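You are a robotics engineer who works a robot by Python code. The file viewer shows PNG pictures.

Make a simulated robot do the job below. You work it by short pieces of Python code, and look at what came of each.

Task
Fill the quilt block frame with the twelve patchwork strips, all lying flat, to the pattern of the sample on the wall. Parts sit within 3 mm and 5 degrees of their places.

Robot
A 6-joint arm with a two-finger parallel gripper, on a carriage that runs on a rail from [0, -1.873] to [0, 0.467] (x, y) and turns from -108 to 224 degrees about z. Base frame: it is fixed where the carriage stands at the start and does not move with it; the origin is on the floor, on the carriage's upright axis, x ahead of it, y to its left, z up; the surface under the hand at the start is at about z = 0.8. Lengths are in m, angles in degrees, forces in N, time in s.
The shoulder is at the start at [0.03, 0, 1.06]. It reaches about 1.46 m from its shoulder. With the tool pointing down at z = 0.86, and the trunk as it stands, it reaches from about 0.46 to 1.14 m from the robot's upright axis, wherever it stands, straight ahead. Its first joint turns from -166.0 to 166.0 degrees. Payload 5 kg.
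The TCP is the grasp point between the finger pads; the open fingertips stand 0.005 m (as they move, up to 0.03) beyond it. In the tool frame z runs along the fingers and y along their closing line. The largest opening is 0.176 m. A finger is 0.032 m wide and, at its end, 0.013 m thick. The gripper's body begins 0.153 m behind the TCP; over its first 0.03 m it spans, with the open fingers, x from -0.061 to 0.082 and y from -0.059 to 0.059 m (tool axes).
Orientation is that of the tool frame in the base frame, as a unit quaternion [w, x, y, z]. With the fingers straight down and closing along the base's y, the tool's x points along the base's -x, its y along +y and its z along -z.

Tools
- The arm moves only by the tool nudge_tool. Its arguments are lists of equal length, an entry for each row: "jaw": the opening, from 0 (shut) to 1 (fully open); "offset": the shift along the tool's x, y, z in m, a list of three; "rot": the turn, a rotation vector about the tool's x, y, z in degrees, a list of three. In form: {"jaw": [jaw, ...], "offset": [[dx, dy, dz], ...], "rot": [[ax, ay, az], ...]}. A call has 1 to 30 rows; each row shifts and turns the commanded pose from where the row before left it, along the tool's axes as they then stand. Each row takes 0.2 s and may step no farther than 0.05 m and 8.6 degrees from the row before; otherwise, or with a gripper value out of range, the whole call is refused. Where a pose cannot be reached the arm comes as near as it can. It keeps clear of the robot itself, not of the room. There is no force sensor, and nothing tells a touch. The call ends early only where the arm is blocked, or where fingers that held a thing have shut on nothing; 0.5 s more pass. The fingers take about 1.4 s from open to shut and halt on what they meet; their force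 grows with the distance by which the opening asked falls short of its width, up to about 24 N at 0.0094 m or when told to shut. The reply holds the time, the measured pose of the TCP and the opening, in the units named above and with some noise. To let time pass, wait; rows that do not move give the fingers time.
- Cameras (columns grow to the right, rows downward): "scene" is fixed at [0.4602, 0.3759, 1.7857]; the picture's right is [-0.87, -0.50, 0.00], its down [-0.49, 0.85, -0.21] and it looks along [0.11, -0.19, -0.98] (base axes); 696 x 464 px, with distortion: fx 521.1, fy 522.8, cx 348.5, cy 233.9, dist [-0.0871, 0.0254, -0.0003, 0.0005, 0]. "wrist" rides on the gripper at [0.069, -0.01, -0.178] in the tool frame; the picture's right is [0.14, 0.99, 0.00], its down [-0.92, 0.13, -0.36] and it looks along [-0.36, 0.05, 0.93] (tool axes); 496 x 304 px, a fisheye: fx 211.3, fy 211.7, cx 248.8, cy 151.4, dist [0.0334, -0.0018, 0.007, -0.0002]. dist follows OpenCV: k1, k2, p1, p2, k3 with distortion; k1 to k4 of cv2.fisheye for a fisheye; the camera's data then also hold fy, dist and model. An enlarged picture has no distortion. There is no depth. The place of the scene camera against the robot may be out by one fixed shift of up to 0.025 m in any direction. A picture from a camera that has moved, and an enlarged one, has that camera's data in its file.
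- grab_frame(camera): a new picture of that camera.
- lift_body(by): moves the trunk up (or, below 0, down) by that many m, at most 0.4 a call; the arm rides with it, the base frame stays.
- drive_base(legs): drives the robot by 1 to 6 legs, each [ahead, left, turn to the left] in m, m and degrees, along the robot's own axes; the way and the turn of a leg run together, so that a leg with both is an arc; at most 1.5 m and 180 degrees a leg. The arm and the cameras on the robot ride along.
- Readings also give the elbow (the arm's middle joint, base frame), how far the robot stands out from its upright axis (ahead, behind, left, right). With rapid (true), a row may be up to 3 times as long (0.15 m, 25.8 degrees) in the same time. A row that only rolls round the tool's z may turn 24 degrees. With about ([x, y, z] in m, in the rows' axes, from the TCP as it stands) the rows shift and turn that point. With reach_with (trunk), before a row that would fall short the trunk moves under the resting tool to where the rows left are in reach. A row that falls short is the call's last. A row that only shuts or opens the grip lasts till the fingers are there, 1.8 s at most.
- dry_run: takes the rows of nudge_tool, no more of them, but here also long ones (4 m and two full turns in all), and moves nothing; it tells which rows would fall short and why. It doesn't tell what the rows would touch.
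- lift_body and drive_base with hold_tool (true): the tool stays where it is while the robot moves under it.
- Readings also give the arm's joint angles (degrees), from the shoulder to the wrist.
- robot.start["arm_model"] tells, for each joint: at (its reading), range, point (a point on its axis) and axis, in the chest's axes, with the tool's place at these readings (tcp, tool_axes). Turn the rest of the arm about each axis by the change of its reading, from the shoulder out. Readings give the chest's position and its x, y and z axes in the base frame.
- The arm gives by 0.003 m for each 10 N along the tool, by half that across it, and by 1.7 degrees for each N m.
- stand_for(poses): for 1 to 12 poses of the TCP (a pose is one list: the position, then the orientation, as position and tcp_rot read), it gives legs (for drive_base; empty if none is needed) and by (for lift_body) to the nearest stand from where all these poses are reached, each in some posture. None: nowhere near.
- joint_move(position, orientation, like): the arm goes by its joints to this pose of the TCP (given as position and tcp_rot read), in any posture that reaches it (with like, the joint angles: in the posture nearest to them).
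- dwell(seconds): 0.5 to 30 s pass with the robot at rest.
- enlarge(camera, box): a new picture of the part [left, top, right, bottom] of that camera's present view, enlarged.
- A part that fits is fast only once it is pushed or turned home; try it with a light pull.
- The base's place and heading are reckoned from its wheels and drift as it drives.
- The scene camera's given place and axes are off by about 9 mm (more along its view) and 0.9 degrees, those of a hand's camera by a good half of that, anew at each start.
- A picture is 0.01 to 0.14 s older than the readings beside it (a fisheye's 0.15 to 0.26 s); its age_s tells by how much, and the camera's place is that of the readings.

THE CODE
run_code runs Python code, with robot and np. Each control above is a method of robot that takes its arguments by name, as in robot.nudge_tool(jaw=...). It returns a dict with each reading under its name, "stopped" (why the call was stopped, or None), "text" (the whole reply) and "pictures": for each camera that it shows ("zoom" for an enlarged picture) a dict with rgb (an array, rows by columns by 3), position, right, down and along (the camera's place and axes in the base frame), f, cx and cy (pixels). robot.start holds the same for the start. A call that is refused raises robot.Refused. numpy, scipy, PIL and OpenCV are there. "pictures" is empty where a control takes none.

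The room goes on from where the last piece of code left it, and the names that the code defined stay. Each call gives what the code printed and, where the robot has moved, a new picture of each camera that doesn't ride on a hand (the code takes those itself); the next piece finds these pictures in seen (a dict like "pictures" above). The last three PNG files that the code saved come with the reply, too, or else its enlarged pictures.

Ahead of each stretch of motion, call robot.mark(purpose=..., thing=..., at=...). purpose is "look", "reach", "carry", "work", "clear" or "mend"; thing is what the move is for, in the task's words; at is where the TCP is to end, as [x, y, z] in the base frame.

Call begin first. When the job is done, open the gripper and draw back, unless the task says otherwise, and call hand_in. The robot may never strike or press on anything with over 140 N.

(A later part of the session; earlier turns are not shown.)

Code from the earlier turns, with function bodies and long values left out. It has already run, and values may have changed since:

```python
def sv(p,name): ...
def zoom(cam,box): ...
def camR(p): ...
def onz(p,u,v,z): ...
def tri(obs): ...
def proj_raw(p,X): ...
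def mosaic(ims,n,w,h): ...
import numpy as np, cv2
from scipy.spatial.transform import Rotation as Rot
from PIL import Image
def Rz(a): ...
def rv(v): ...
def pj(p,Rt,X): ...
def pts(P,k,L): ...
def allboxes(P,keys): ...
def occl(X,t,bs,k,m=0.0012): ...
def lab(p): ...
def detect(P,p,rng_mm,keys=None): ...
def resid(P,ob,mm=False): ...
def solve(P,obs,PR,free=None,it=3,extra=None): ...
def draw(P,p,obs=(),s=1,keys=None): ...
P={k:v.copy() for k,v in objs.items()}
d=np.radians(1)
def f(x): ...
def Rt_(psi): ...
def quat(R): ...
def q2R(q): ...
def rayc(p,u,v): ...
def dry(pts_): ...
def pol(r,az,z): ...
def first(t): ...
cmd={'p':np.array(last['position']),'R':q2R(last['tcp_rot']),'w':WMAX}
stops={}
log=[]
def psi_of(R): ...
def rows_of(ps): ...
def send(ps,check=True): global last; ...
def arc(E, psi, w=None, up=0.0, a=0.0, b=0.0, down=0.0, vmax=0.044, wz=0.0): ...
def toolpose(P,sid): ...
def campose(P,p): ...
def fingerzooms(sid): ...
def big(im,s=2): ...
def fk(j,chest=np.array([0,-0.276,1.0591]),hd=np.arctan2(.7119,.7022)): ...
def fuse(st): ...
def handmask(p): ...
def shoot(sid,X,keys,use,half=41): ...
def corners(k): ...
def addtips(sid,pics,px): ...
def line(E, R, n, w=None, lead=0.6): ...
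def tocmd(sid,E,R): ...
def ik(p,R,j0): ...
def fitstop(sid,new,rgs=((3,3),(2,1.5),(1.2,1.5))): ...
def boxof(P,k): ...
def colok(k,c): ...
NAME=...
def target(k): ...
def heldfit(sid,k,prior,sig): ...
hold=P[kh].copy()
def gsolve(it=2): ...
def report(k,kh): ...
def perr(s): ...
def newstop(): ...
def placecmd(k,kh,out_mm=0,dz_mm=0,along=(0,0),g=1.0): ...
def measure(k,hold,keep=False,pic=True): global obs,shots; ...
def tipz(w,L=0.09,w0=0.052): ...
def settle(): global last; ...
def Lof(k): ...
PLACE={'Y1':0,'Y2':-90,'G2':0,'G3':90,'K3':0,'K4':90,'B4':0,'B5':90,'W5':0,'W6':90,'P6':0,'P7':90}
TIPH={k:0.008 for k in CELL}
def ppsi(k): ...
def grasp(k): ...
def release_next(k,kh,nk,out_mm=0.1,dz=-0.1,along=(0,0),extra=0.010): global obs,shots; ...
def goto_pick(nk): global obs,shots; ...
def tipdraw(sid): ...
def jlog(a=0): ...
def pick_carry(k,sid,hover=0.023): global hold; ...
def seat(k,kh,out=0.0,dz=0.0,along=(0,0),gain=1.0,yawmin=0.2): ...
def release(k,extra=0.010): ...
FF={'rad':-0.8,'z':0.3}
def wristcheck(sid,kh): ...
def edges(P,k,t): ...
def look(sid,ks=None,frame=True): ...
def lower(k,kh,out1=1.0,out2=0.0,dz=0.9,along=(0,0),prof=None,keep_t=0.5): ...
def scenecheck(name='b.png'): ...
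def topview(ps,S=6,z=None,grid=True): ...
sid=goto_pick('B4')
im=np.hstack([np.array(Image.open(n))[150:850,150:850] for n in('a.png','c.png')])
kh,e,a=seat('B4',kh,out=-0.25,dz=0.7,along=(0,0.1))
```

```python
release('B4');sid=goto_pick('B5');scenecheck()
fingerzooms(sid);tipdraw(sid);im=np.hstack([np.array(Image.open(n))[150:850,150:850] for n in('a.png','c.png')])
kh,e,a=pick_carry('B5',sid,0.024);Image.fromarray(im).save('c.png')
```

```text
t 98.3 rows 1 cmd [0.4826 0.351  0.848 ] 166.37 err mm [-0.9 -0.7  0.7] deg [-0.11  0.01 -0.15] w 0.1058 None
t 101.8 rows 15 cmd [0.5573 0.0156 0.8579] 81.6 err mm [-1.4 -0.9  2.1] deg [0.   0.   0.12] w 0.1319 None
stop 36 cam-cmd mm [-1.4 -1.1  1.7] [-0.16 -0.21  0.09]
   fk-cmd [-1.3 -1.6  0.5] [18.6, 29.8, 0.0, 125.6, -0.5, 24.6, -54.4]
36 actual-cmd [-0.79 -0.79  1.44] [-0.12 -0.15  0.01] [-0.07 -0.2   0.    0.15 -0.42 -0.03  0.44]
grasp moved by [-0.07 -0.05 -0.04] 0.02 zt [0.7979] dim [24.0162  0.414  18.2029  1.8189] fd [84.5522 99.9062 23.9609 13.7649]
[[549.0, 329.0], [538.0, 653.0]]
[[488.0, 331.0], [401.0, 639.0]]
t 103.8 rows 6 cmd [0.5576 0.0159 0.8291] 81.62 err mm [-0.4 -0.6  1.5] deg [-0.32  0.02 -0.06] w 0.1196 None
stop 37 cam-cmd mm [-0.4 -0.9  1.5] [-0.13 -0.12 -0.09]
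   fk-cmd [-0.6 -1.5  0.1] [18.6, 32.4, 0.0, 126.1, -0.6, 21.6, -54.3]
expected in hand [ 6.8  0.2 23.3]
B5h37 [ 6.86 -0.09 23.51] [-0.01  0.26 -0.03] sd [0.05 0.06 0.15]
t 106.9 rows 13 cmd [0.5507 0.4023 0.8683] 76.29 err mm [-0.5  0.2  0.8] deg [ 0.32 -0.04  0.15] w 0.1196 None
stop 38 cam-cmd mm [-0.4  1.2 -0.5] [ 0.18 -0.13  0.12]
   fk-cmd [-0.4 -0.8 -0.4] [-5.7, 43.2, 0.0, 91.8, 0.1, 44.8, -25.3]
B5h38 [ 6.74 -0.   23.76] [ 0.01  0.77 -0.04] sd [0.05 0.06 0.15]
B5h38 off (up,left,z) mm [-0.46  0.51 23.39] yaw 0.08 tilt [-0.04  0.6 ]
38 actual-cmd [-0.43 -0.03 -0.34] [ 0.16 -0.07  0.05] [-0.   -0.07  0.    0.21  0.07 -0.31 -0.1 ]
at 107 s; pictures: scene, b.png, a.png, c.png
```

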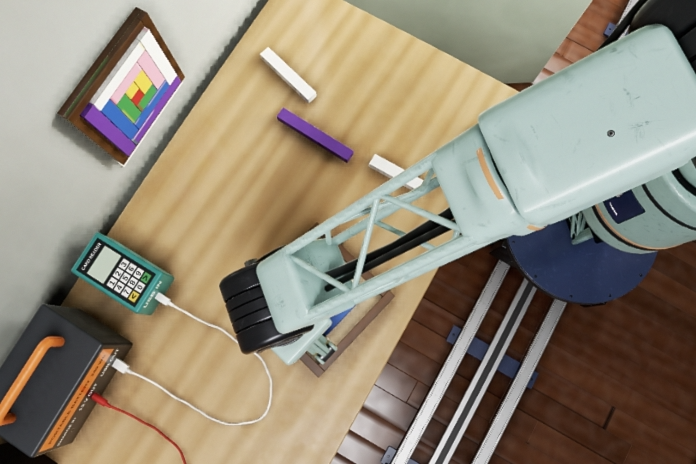

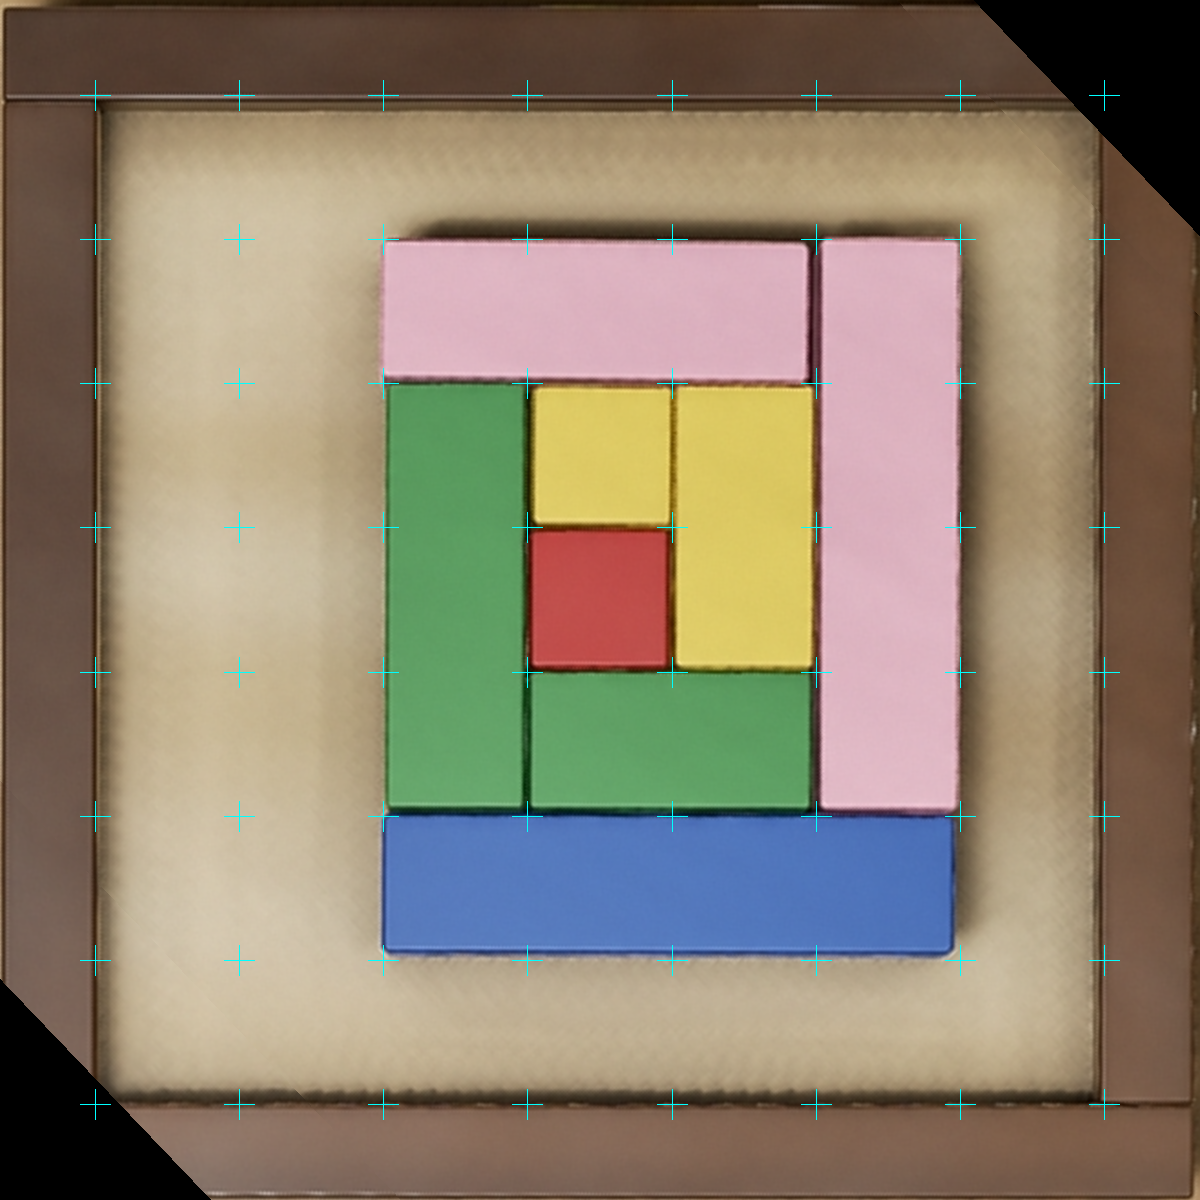

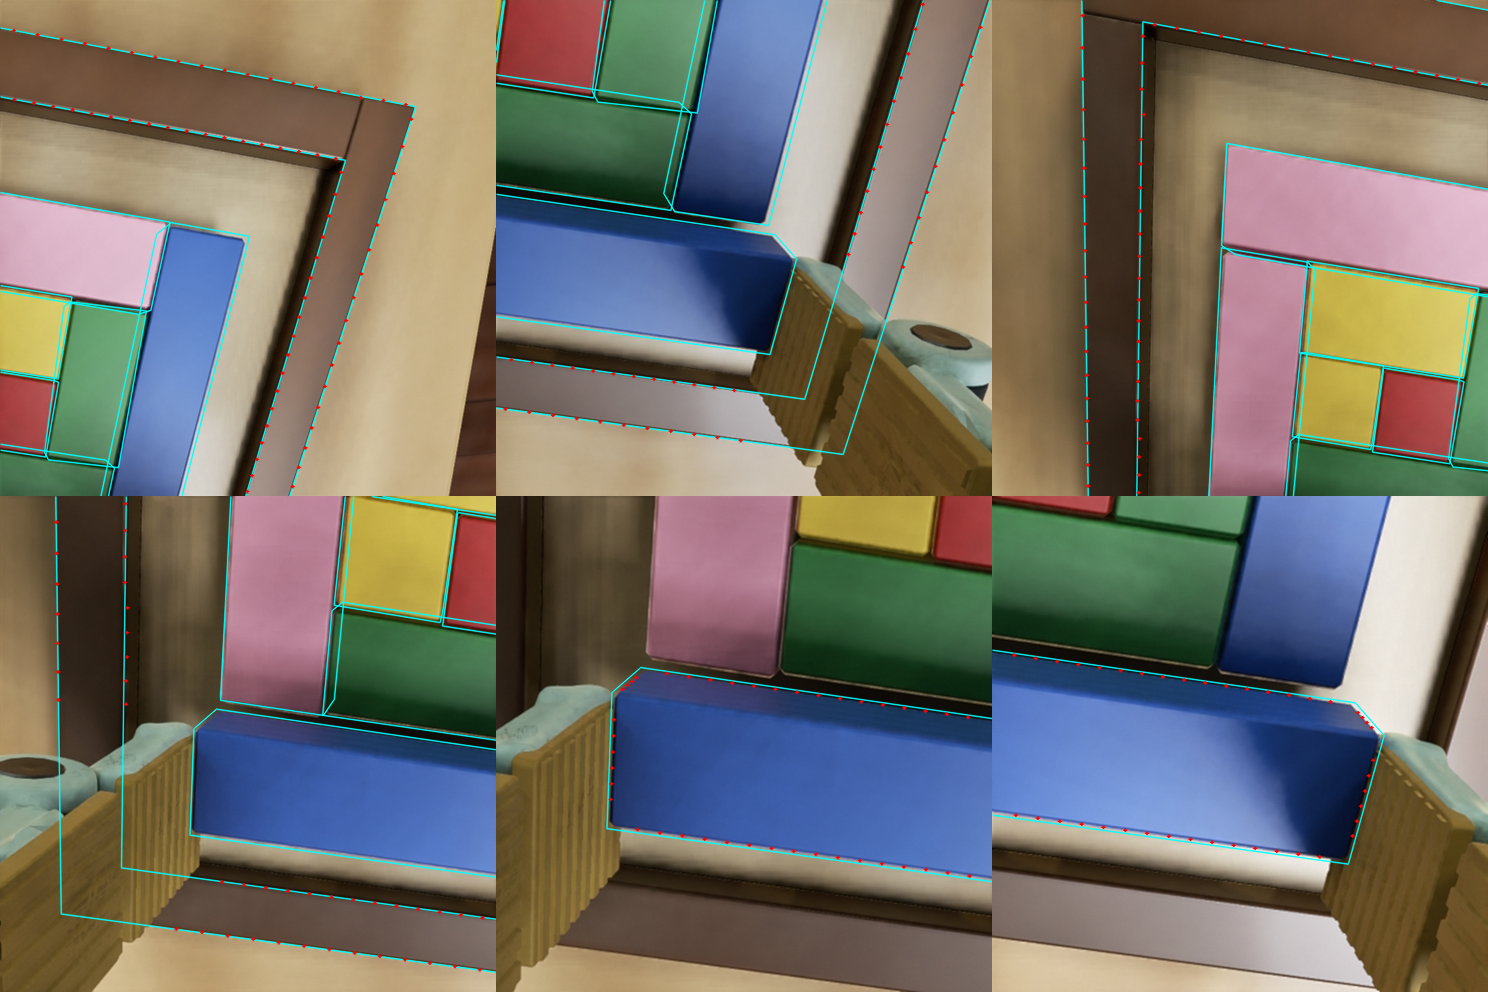

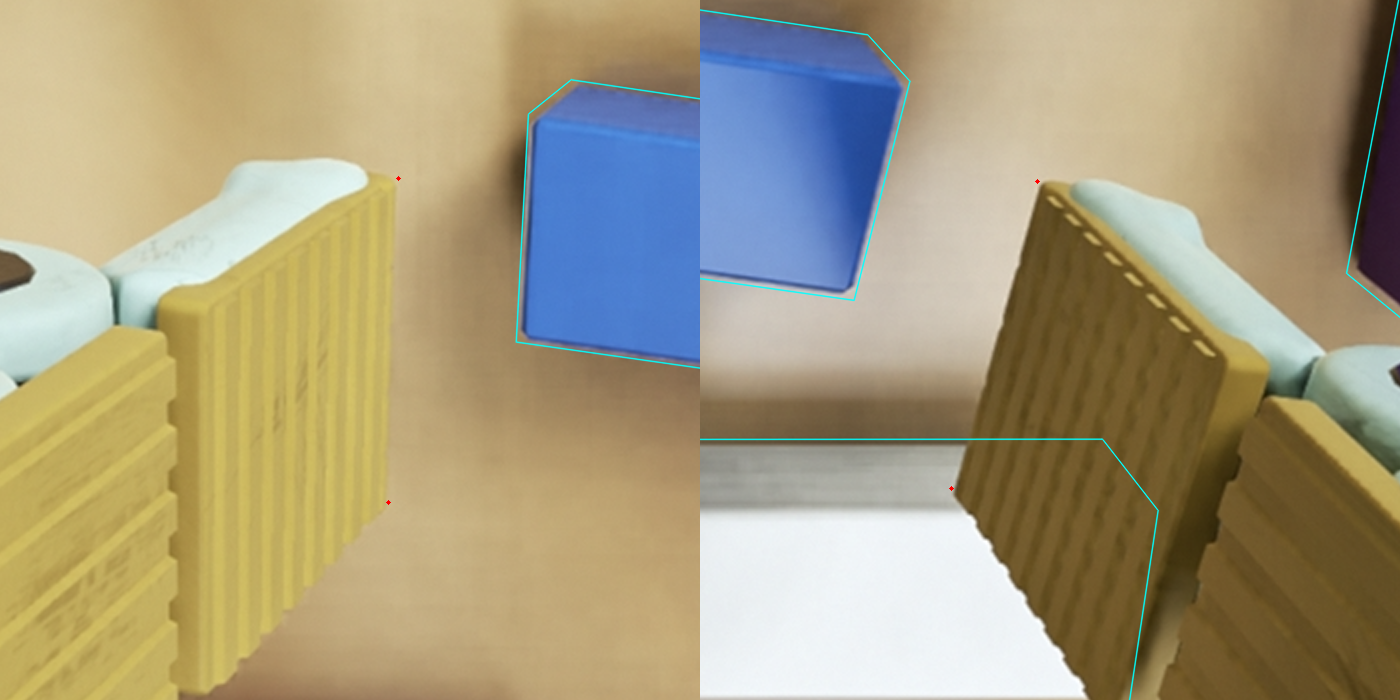

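```python
FF.update(rad=-0.1,z=-0.4)
kh,e,a=lower('B5',kh,1.5,-0.35,dz=0.8,keep_t=0.0);jlog(len(log)-2)
```

```text
t 108.9 rows 7 cmd [0.5506 0.4014 0.8458] 76.25 err mm [-0.9 -0.6 -0.1] deg [0.25 0.05 0.03] w 0.1196 None
stop 39 cam-cmd mm [-0.5  0.5  0.6] [ 0.24 -0.05  0.01]
   fk-cmd [-1.1 -1.  -1.3] [-5.7, 44.5, 0.0, 92.5, 0.1, 42.9, -25.3]
B5h39 [ 6.56  0.02 23.81] [ 0.02  0.15 -0.01] sd [0.08 0.07 0.17]
B5h39 off (up,left,z) mm [-0.63 -0.46  0.97] yaw 0.07 tilt [-0.05  0.03]
39 actual-cmd [-0.73 -0.2  -0.17] [ 0.11 -0.06  0.1 ] [-0.02 -0.08  0.    0.22  0.03 -0.26 -0.1 ]
rad,tan,z before [-0.29  0.31 -0.34] after [-0.62  0.44 -0.17]
43 move [-24.36  10.87 -34.54   0.    23.67  29.68] err [ 0.04 -0.11  0.31  0.11 -0.39 -0.14]
44 move [ 0.03  1.24  0.68 -0.   -1.92  0.01] err [ 0.   -0.05  0.33  0.11 -0.48 -0.15]
at 109 s; pictures: scene, a.png
```

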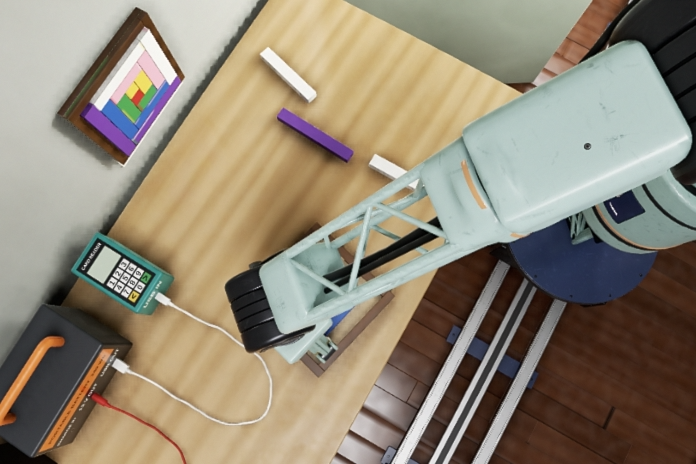

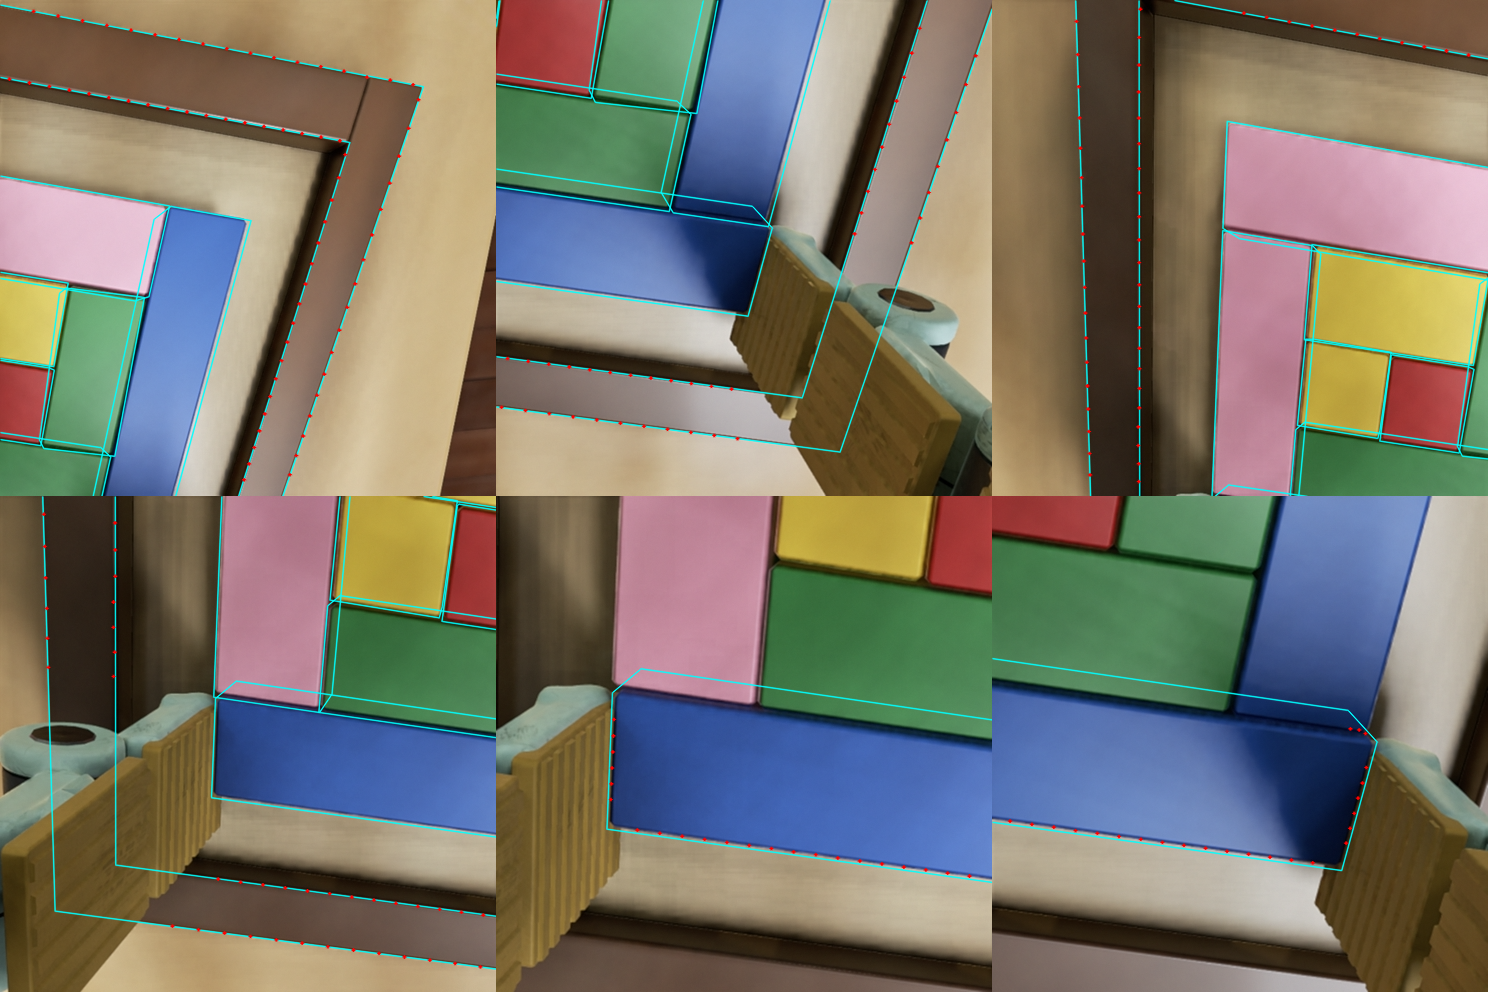

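```python
kh,e,a=seat('B5',kh,out=-0.46,dz=0.8,along=(0.05,0));jlog(len(log)-1)
```

```text
t 109.8 rows 1 cmd [0.5512 0.4012 0.8456] 76.25 err mm [-1.3 -0.5  0.5] deg [0.25 0.05 0.1 ] w 0.1196 None
stop 40 cam-cmd mm [-0.8  0.4  0.7] [ 0.32 -0.05 -0.05]
   fk-cmd [-0.1 -0.9  0.3] [-5.6, 44.4, 0.0, 92.5, 0.1, 42.8, -25.4]
B5h40 [ 6.56  0.01 23.85] [ 0.01  0.16 -0.04] sd [0.08 0.07 0.17]
B5h40 off (up,left,z) mm [-0.1  -0.59  0.94] yaw 0.05 tilt [ 0.01 -0.1 ]
40 actual-cmd [-0.92 -0.36  0.03] [ 0.26 -0.05  0.05] [ 0.02 -0.15  0.    0.35  0.19 -0.43 -0.2 ]
45 move [ 0.04  0.03 -0.04  0.    0.01 -0.04] err [ 0.06 -0.18  0.38  0.11 -0.49 -0.21]
at 110 s; pictures: scene, a.png
```

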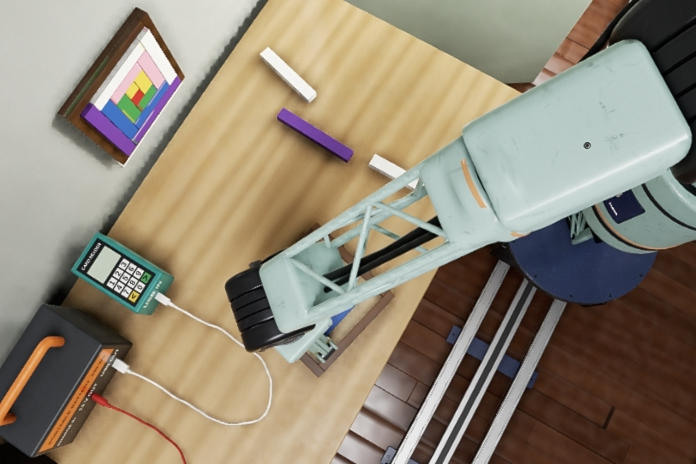

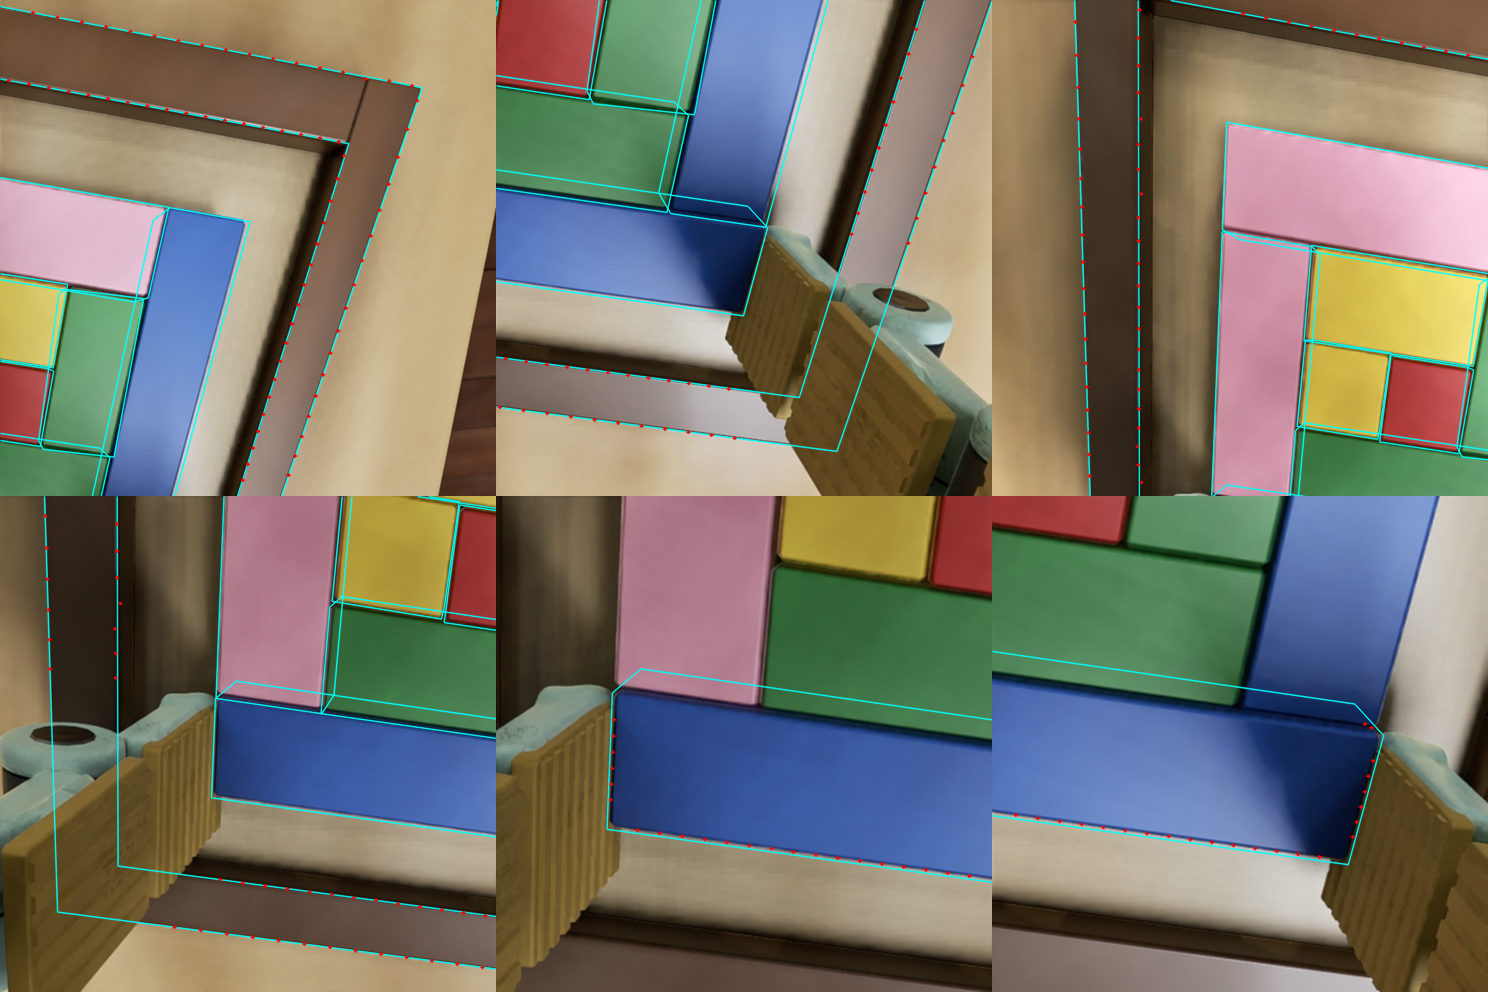

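```python
for k in('W5','W6','P6','P7'): TIPH[k]=0.0105
PICKNEAR={'W5':76}
def grasp(k):
    a=np.degrees(P[k][2])-90;psi=a+180*np.round((PICKNEAR.get(k,ppsi(k))-a)/180)
    sx=-0.007*np.sign(target(k)[1]@Rt_(ppsi(k))[:,0])
    return np.r_[P[k][:2],P['zt'][0]+TIPH[k]+tipz(Lof(k))]-Rt_(psi)[:,0]*sx,psi
def tipim(s):
    tipdraw(s);return np.hstack([np.array(Image.open(n))[150:850,150:850] for n in('a.png','c.png')])
release('B5');sid=goto_pick('W5');scenecheck()
kh,e,a=pick_carry('W5',sid,0.024);A=Image.open('a.png').copy();im=tipim(sid+1);A.save('a.png');Image.fromarray(im).save('c.png')
```

```text
t 111.2 rows 1 cmd [0.5512 0.4012 0.8456] 76.25 err mm [-0.7 -1.4 -0.3] deg [0.13 0.39 0.03] w 0.1296 None
t 113.9 rows 11 cmd [0.5239 0.072  0.8603] 90.2 err mm [-0.  -0.7  0.1] deg [ 0.41 -0.08  0.13] w 0.133 None
stop 41 cam-cmd mm [-0.4 -0.2 -0.1] [ 0.26 -0.09  0.15]
   fk-cmd [ 0.5 -0.1  0.6] [12.5, 29.6, 0.0, 125.5, 0.4, 24.7, -57.8]
41 actual-cmd [-0.08  0.14  0.54] [ 0.1  -0.06  0.15] [ 0.01 -0.08  0.    0.06  0.11 -0.08 -0.26]
grasp moved by [ 0.01 -0.04 -0.07] -0.0 zt [0.7979] dim [24.0193  0.4069 18.2161  1.8278] fd [84.5818 99.9183 23.9786 13.7656]
t 116.2 rows 6 cmd [0.524  0.0719 0.832 ] 90.19 err mm [-0.4 -0.1  1. ] deg [0.16 0.   0.21] w 0.1196 None
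stop 42 cam-cmd mm [-0.7  0.6  0.9] [ 0.26 -0.04  0.21]
   fk-cmd [-0.5 -0.7 -0.4] [12.5, 32.1, 0.0, 126.3, 0.4, 21.5, -57.8]
expected in hand [ 6.9 -0.4 25.4]
W5h42 [ 6.67  0.   25.48] [0.03 0.45 0.09] sd [0.06 0.09 0.2 ]
t 120.1 rows 17 cmd [0.6146 0.3297 0.8702] -13.7 err mm [-1.5 -1.5  1. ] deg [ 0.01  0.11 -0.08] w 0.1196 None
stop 43 cam-cmd mm [-1.3 -0.4  1.9] [ 0.05  0.02 -0.02]
   fk-cmd [-1.9 -0.7  0.7] [0.8, 42.3, 0.0, 93.4, 0.1, 44.3, 58.2]
W5h43 [ 6.61 -0.03 25.54] [0.06 1.48 0.09] sd [0.06 0.09 0.19]
W5h43 off (up,left,z) mm [-1.02 -1.22 24.85] yaw -0.15 tilt [1.5 0.1]
43 actual-cmd [-1.78 -0.78  0.86] [-0.04  0.04 -0.05] [-0.05 -0.15  0.    0.21  0.   -0.01  0.1 ]
[[542.0, 338.0], [528.0, 663.0]]
[[487.0, 334.0], [404.0, 645.0]]
at 121 s; pictures: scene, b.png, a.png, c.png
```

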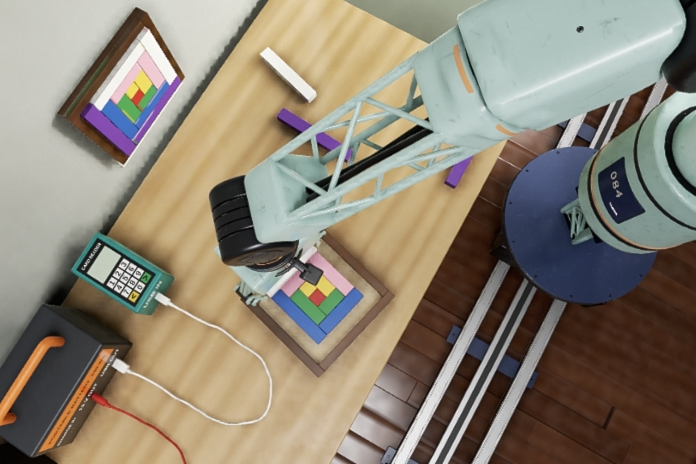

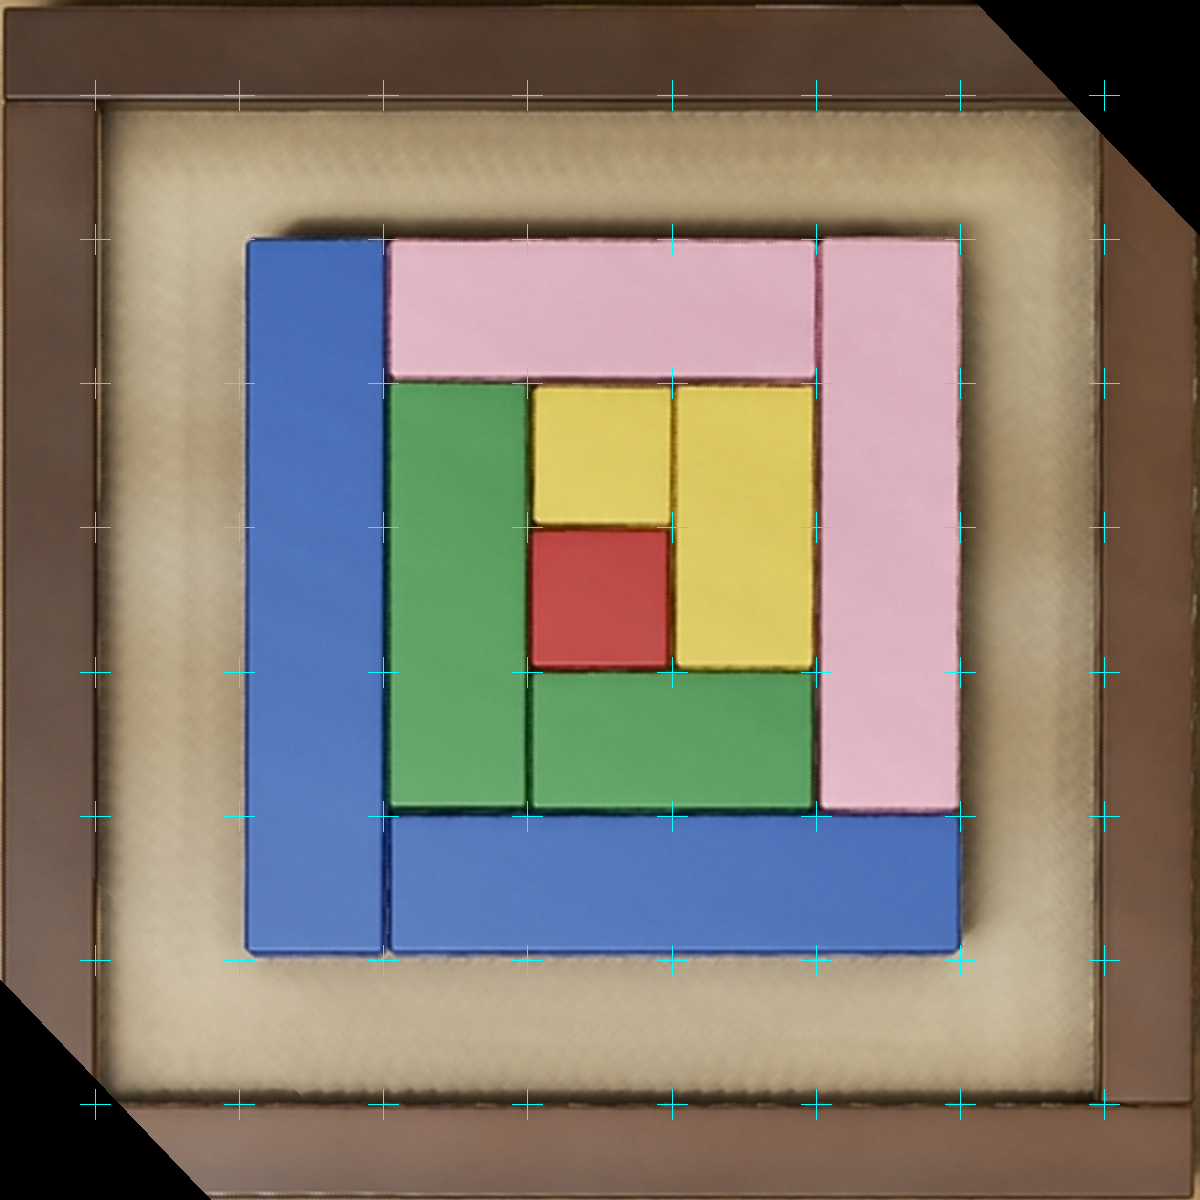

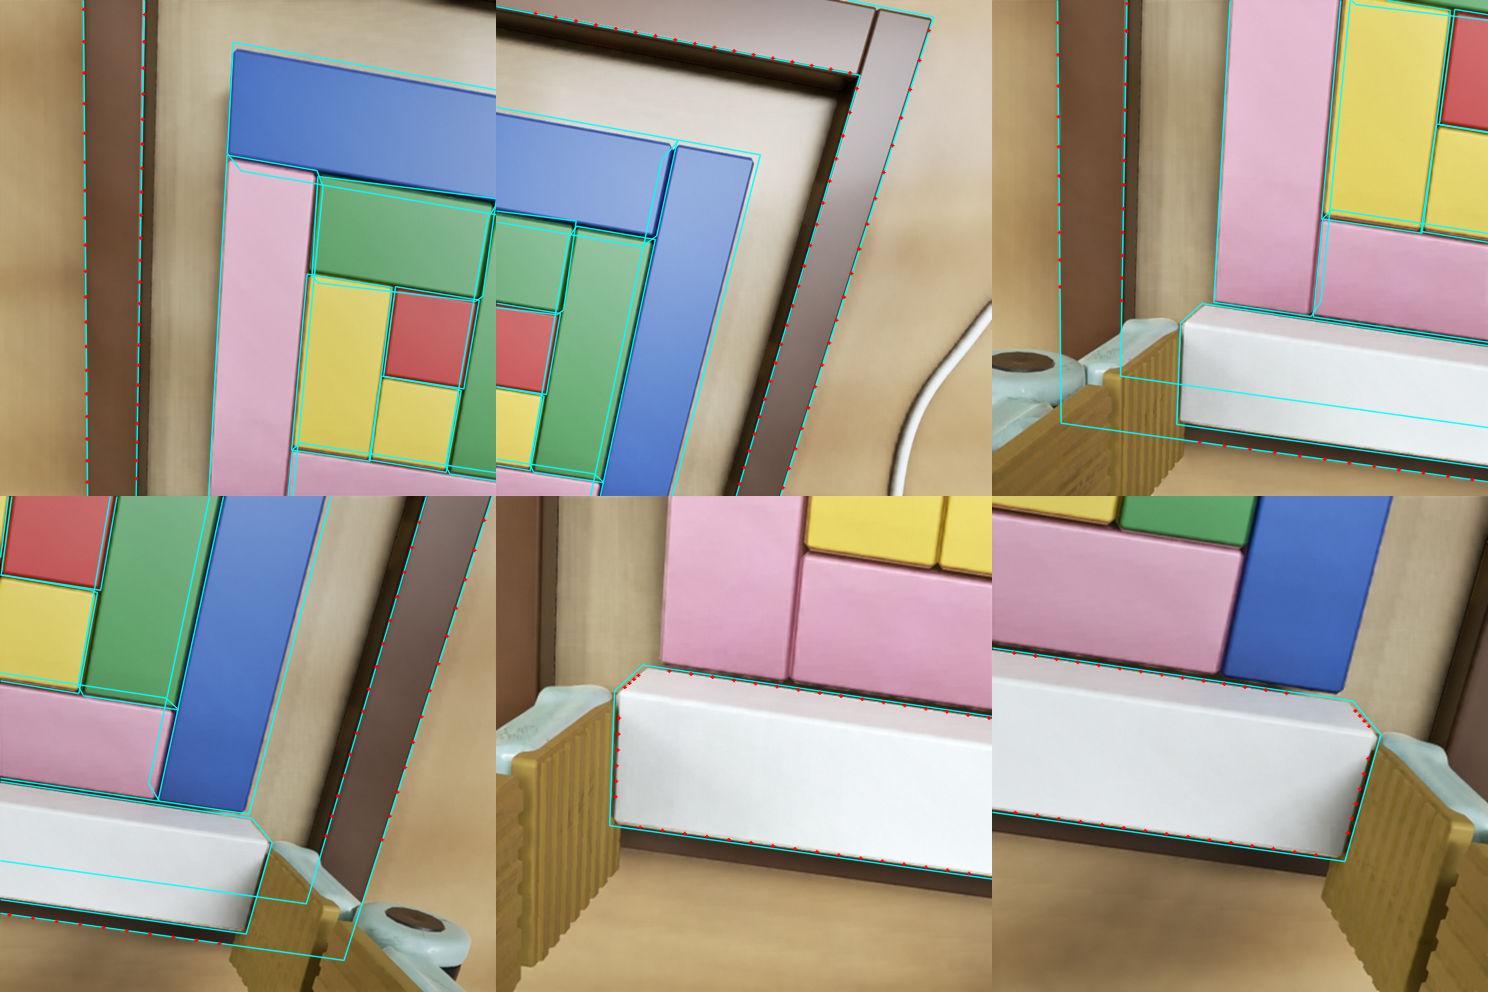

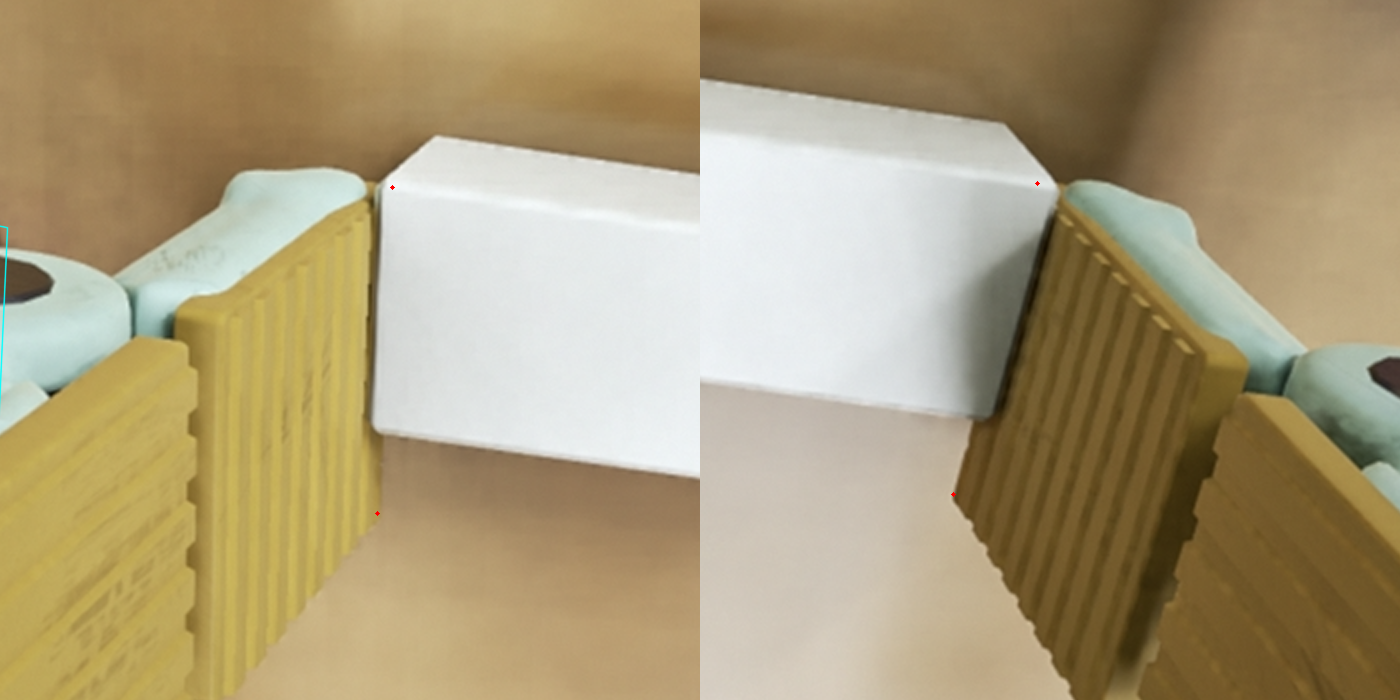

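```python
PROF=((0.97,1,0),(0.85,1,0),(0.6,1,0),(0.3,1,0),(0.1,1,0.3),(0.02,1,0.75),(0,1,1))
_hf=heldfit
def heldfit(sid,k,prior,sig):
    sig=list(sig);sig[4]=0.1*d;return _hf(sid,k,prior,sig)
hold[4]=0.001
kh,_,_=heldfit(43,'W5',hold,[.001,.0005,.0004,.2*d,.5*d,.5*d]);report('W5',kh)
FF.update(rad=-0.3,z=-0.2)
kh,e,a=lower('W5',kh,1.8,-0.25,dz=14.0,prof=PROF,keep_t=0.0);jlog(len(log)-2)
```

```text
W5h43 [ 6.65  0.03 25.67] [0.07 0.12 0.13] sd [0.06 0.09 0.2 ]
W5h43 off (up,left,z) mm [-1.04 -1.17 24.66] yaw -0.18 tilt [0.14 0.12]
t 122.3 rows 7 cmd [0.6141 0.3301 0.8606] -13.61 err mm [-0.9 -0.7  0.9] deg [ 0.01  0.11 -0.17] w 0.1196 None
stop 44 cam-cmd mm [-0.8 -1.7  0.5] [-0.02  0.06 -0.11]
   fk-cmd [-1.4 -1.  -1.1] [0.8, 43.0, 0.0, 93.6, 0.1, 43.5, 58.3]
W5h44 [ 6.6  -0.08 25.45] [0.05 0.1  0.04] sd [0.06 0.09 0.19]
W5h44 off (up,left,z) mm [-0.73 -0.74 14.16] yaw -0.08 tilt [0.13 0.09]
44 actual-cmd [-0.88 -0.72 -0.25] [-0.03  0.03 -0.13] [-0.01 -0.04  0.    0.14  0.   -0.05  0.14]
rad,tan,z before [-1.82  0.69  0.86] after [-1.13  0.11 -0.25]
49 move [-11.55  10.34 -32.98   0.    22.65 115.45] err [ 0.06 -0.16  0.35  0.21 -0.18 -0.07]
50 move [-0.04  0.55  0.26 -0.   -0.81 -0.04] err [ 0.01 -0.    0.19  0.11 -0.17 -0.02]
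at 123 s; pictures: scene, a.png
```

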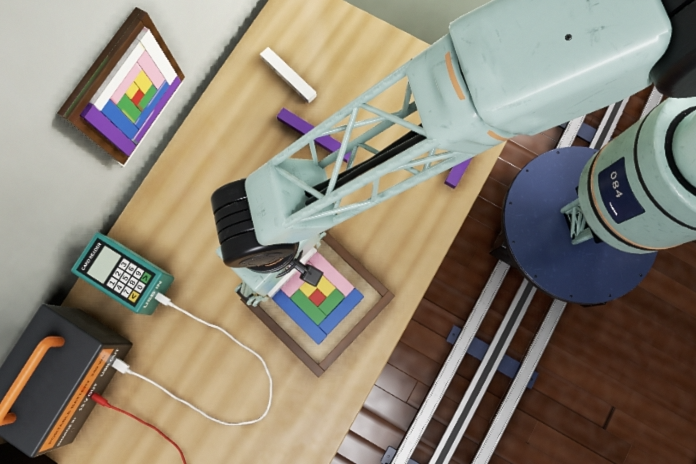

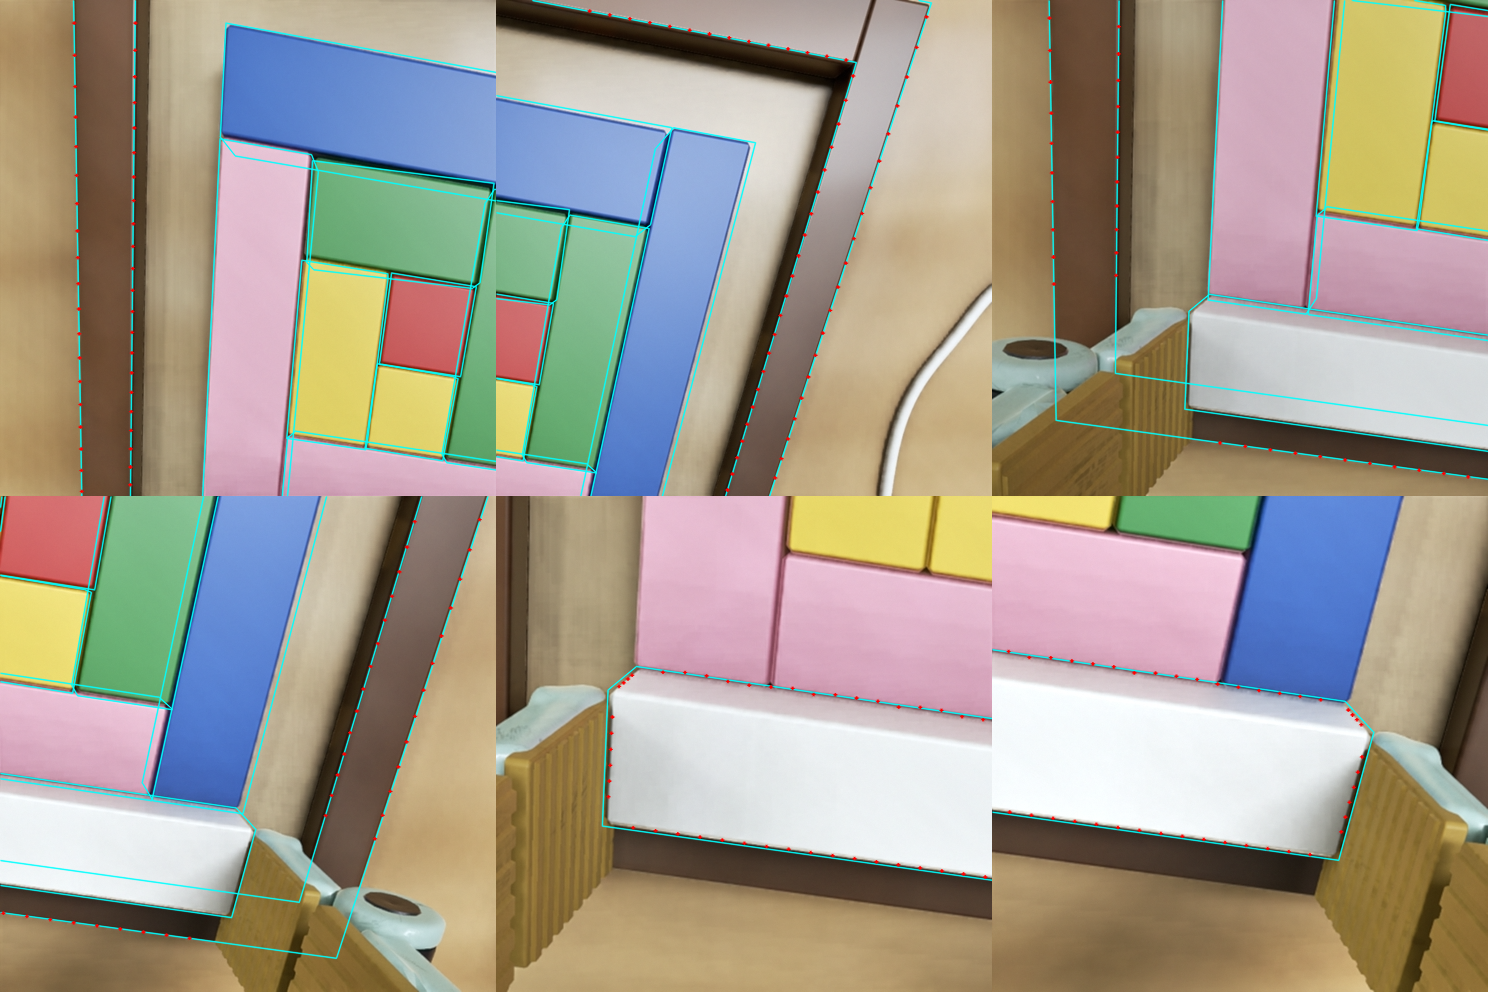

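```python
def sink(k,kh,out=-0.2,dz=0.7,along=(0,0),yawgain=0.0):
    Ec,Rc=placecmd(k,kh,out,dz,along,g=0);Rc=rv(Rot.from_matrix(Rc@cmd['R'].T).as_rotvec()*yawgain)@cmd['R']
    robot.mark(purpose='carry',thing=NAME[k],at=Ec.tolist())
    send(line(Ec,Rc,5,lead=0.3));settle();return measure(k,hold)
kh,e,a=sink('W5',kh,out=-0.4);jlog(len(log)-1)
```

```text
t 124.1 rows 5 cmd [0.6146 0.3308 0.8472] -13.61 err mm [-0.5 -0.7 -0.2] deg [ 0.01  0.11 -0.17] w 0.1196 None
stop 45 cam-cmd mm [ 0.1 -0.5  1.1] [ 0.06  0.09 -0.06]
   fk-cmd [-1.4 -1.2 -0.5] [0.8, 43.8, 0.0, 93.8, 0.1, 42.5, 58.2]
W5h45 [ 6.11  0.06 26.27] [0.07 0.06 0.14] sd [0.08 0.07 0.18]
W5h45 off (up,left,z) mm [ 0.54 -0.04  0.48] yaw -0.17 tilt [0.1  0.09]
45 actual-cmd [-0.49 -1.01  0.35] [-0.01  0.04 -0.12] [ 0.04 -0.07  0.    0.12  0.03 -0.01  0.06]
51 move [-0.01  0.84  0.2  -0.   -1.04  0.01] err [ 0.12 -0.05  0.19  0.11  0.06 -0.03]
at 125 s; pictures: scene, a.png
```

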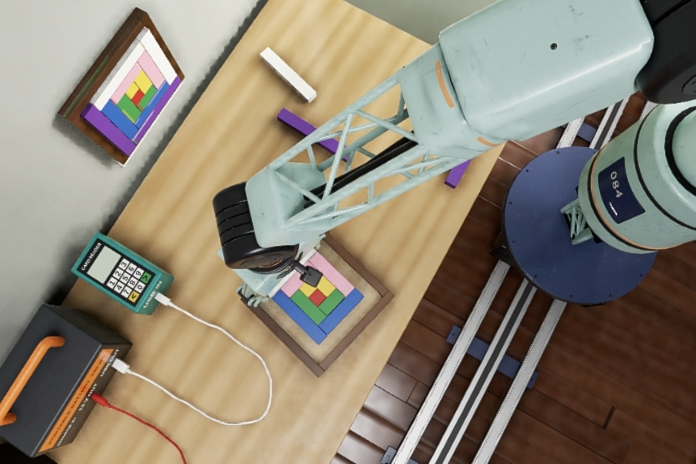

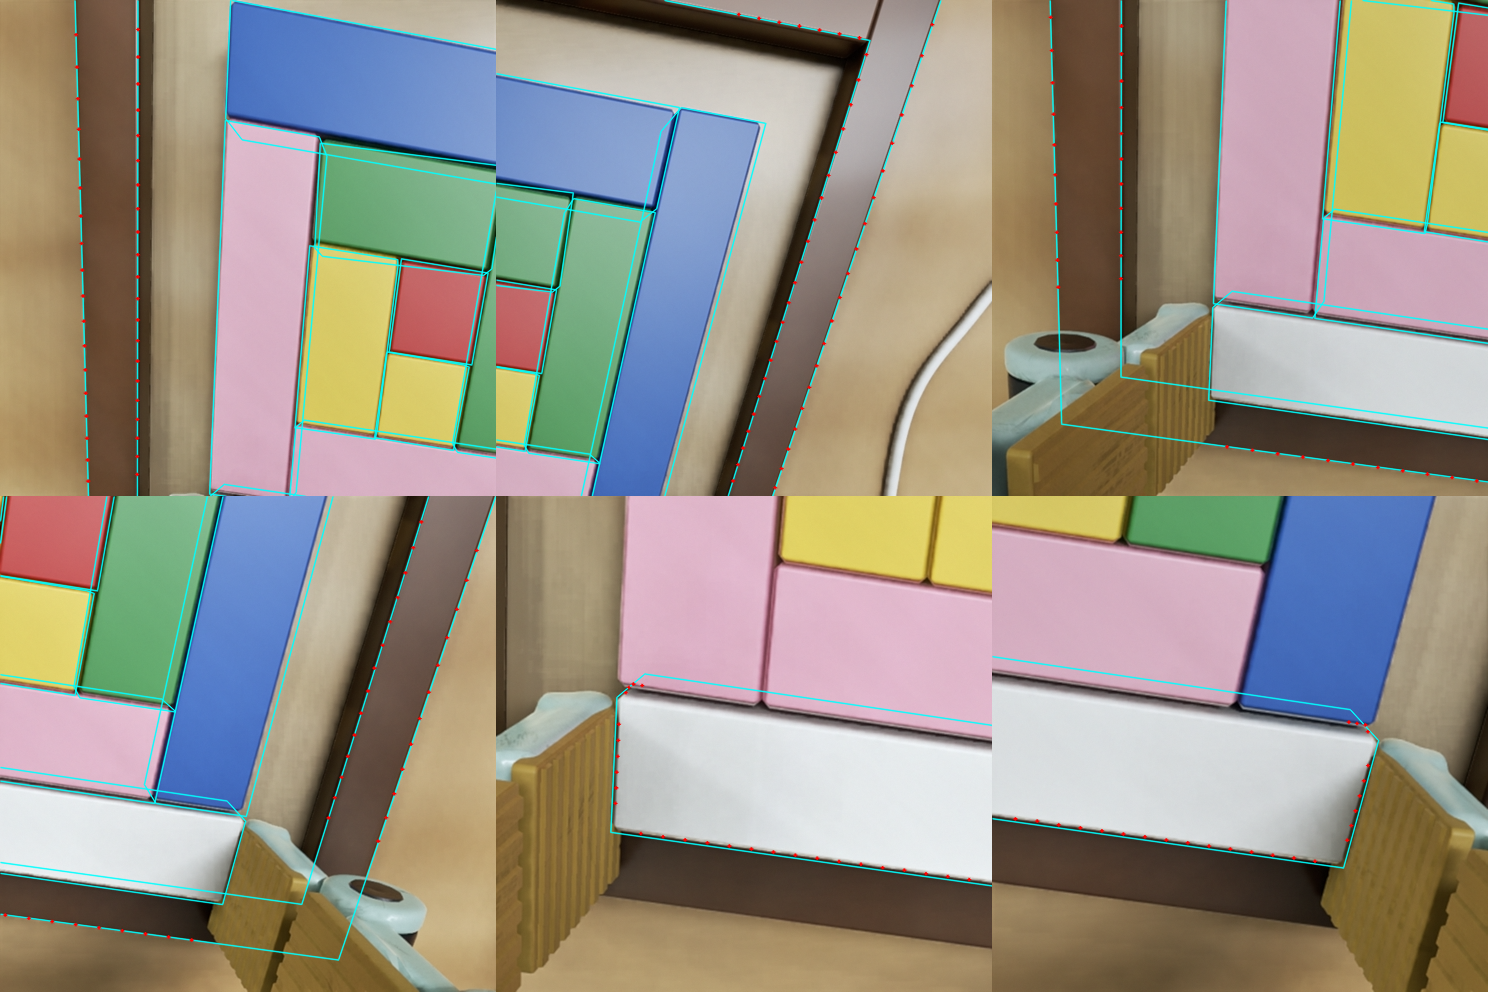

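```python
def heldfit(sid,k,prior,sig):
    sig=list(sig);sig[4]=0.1*d;sig[2]=min(sig[2],0.0002);return _hf(sid,k,prior,sig)
TIPH['W6']=0.0102
release('W5');sid=goto_pick('W6');scenecheck()
fingerzooms(sid);Image.fromarray(tipim(sid)).save('c.png');Image.fromarray(big(stops[sid]['raw']['rgb'])).save('a.png')
```

```text
t 125.3 rows 1 cmd [0.6146 0.3308 0.8472] -13.61 err mm [-0.6 -0.7  0. ] deg [ 0.01  0.11 -0.17] w 0.1293 None
t 129.0 rows 16 cmd [ 0.8189 -0.0153  0.8541] 74.65 err mm [-0.3 -0.6  0.6] deg [-0.14  0.18 -0.02] w 0.1568 None
stop 46 cam-cmd mm [-1.  -1.2 -0.3] [-0.14 -0.05 -0.17]
   fk-cmd [-0.1 -1.1  0.5] [28.7, 43.3, 0.0, 93.7, -0.2, 42.9, -57.6]
46 actual-cmd [-0.71 -0.74  0.31] [ 0.03 -0.08 -0.2 ] [ 0.04 -0.11  0.    0.21  0.   -0.18  0.16]
grasp moved by [ 0.08 -0.05 -0.06] -0.02 zt [0.7979] dim [24.0221  0.4031 18.228   1.8349] fd [84.6008 99.9317 23.9921 13.7698]
[[561.0, 328.0], [560.0, 647.0]]
[[473.0, 323.0], [380.0, 623.0]]
at 129 s; pictures: scene, b.png, c.png, a.png
```

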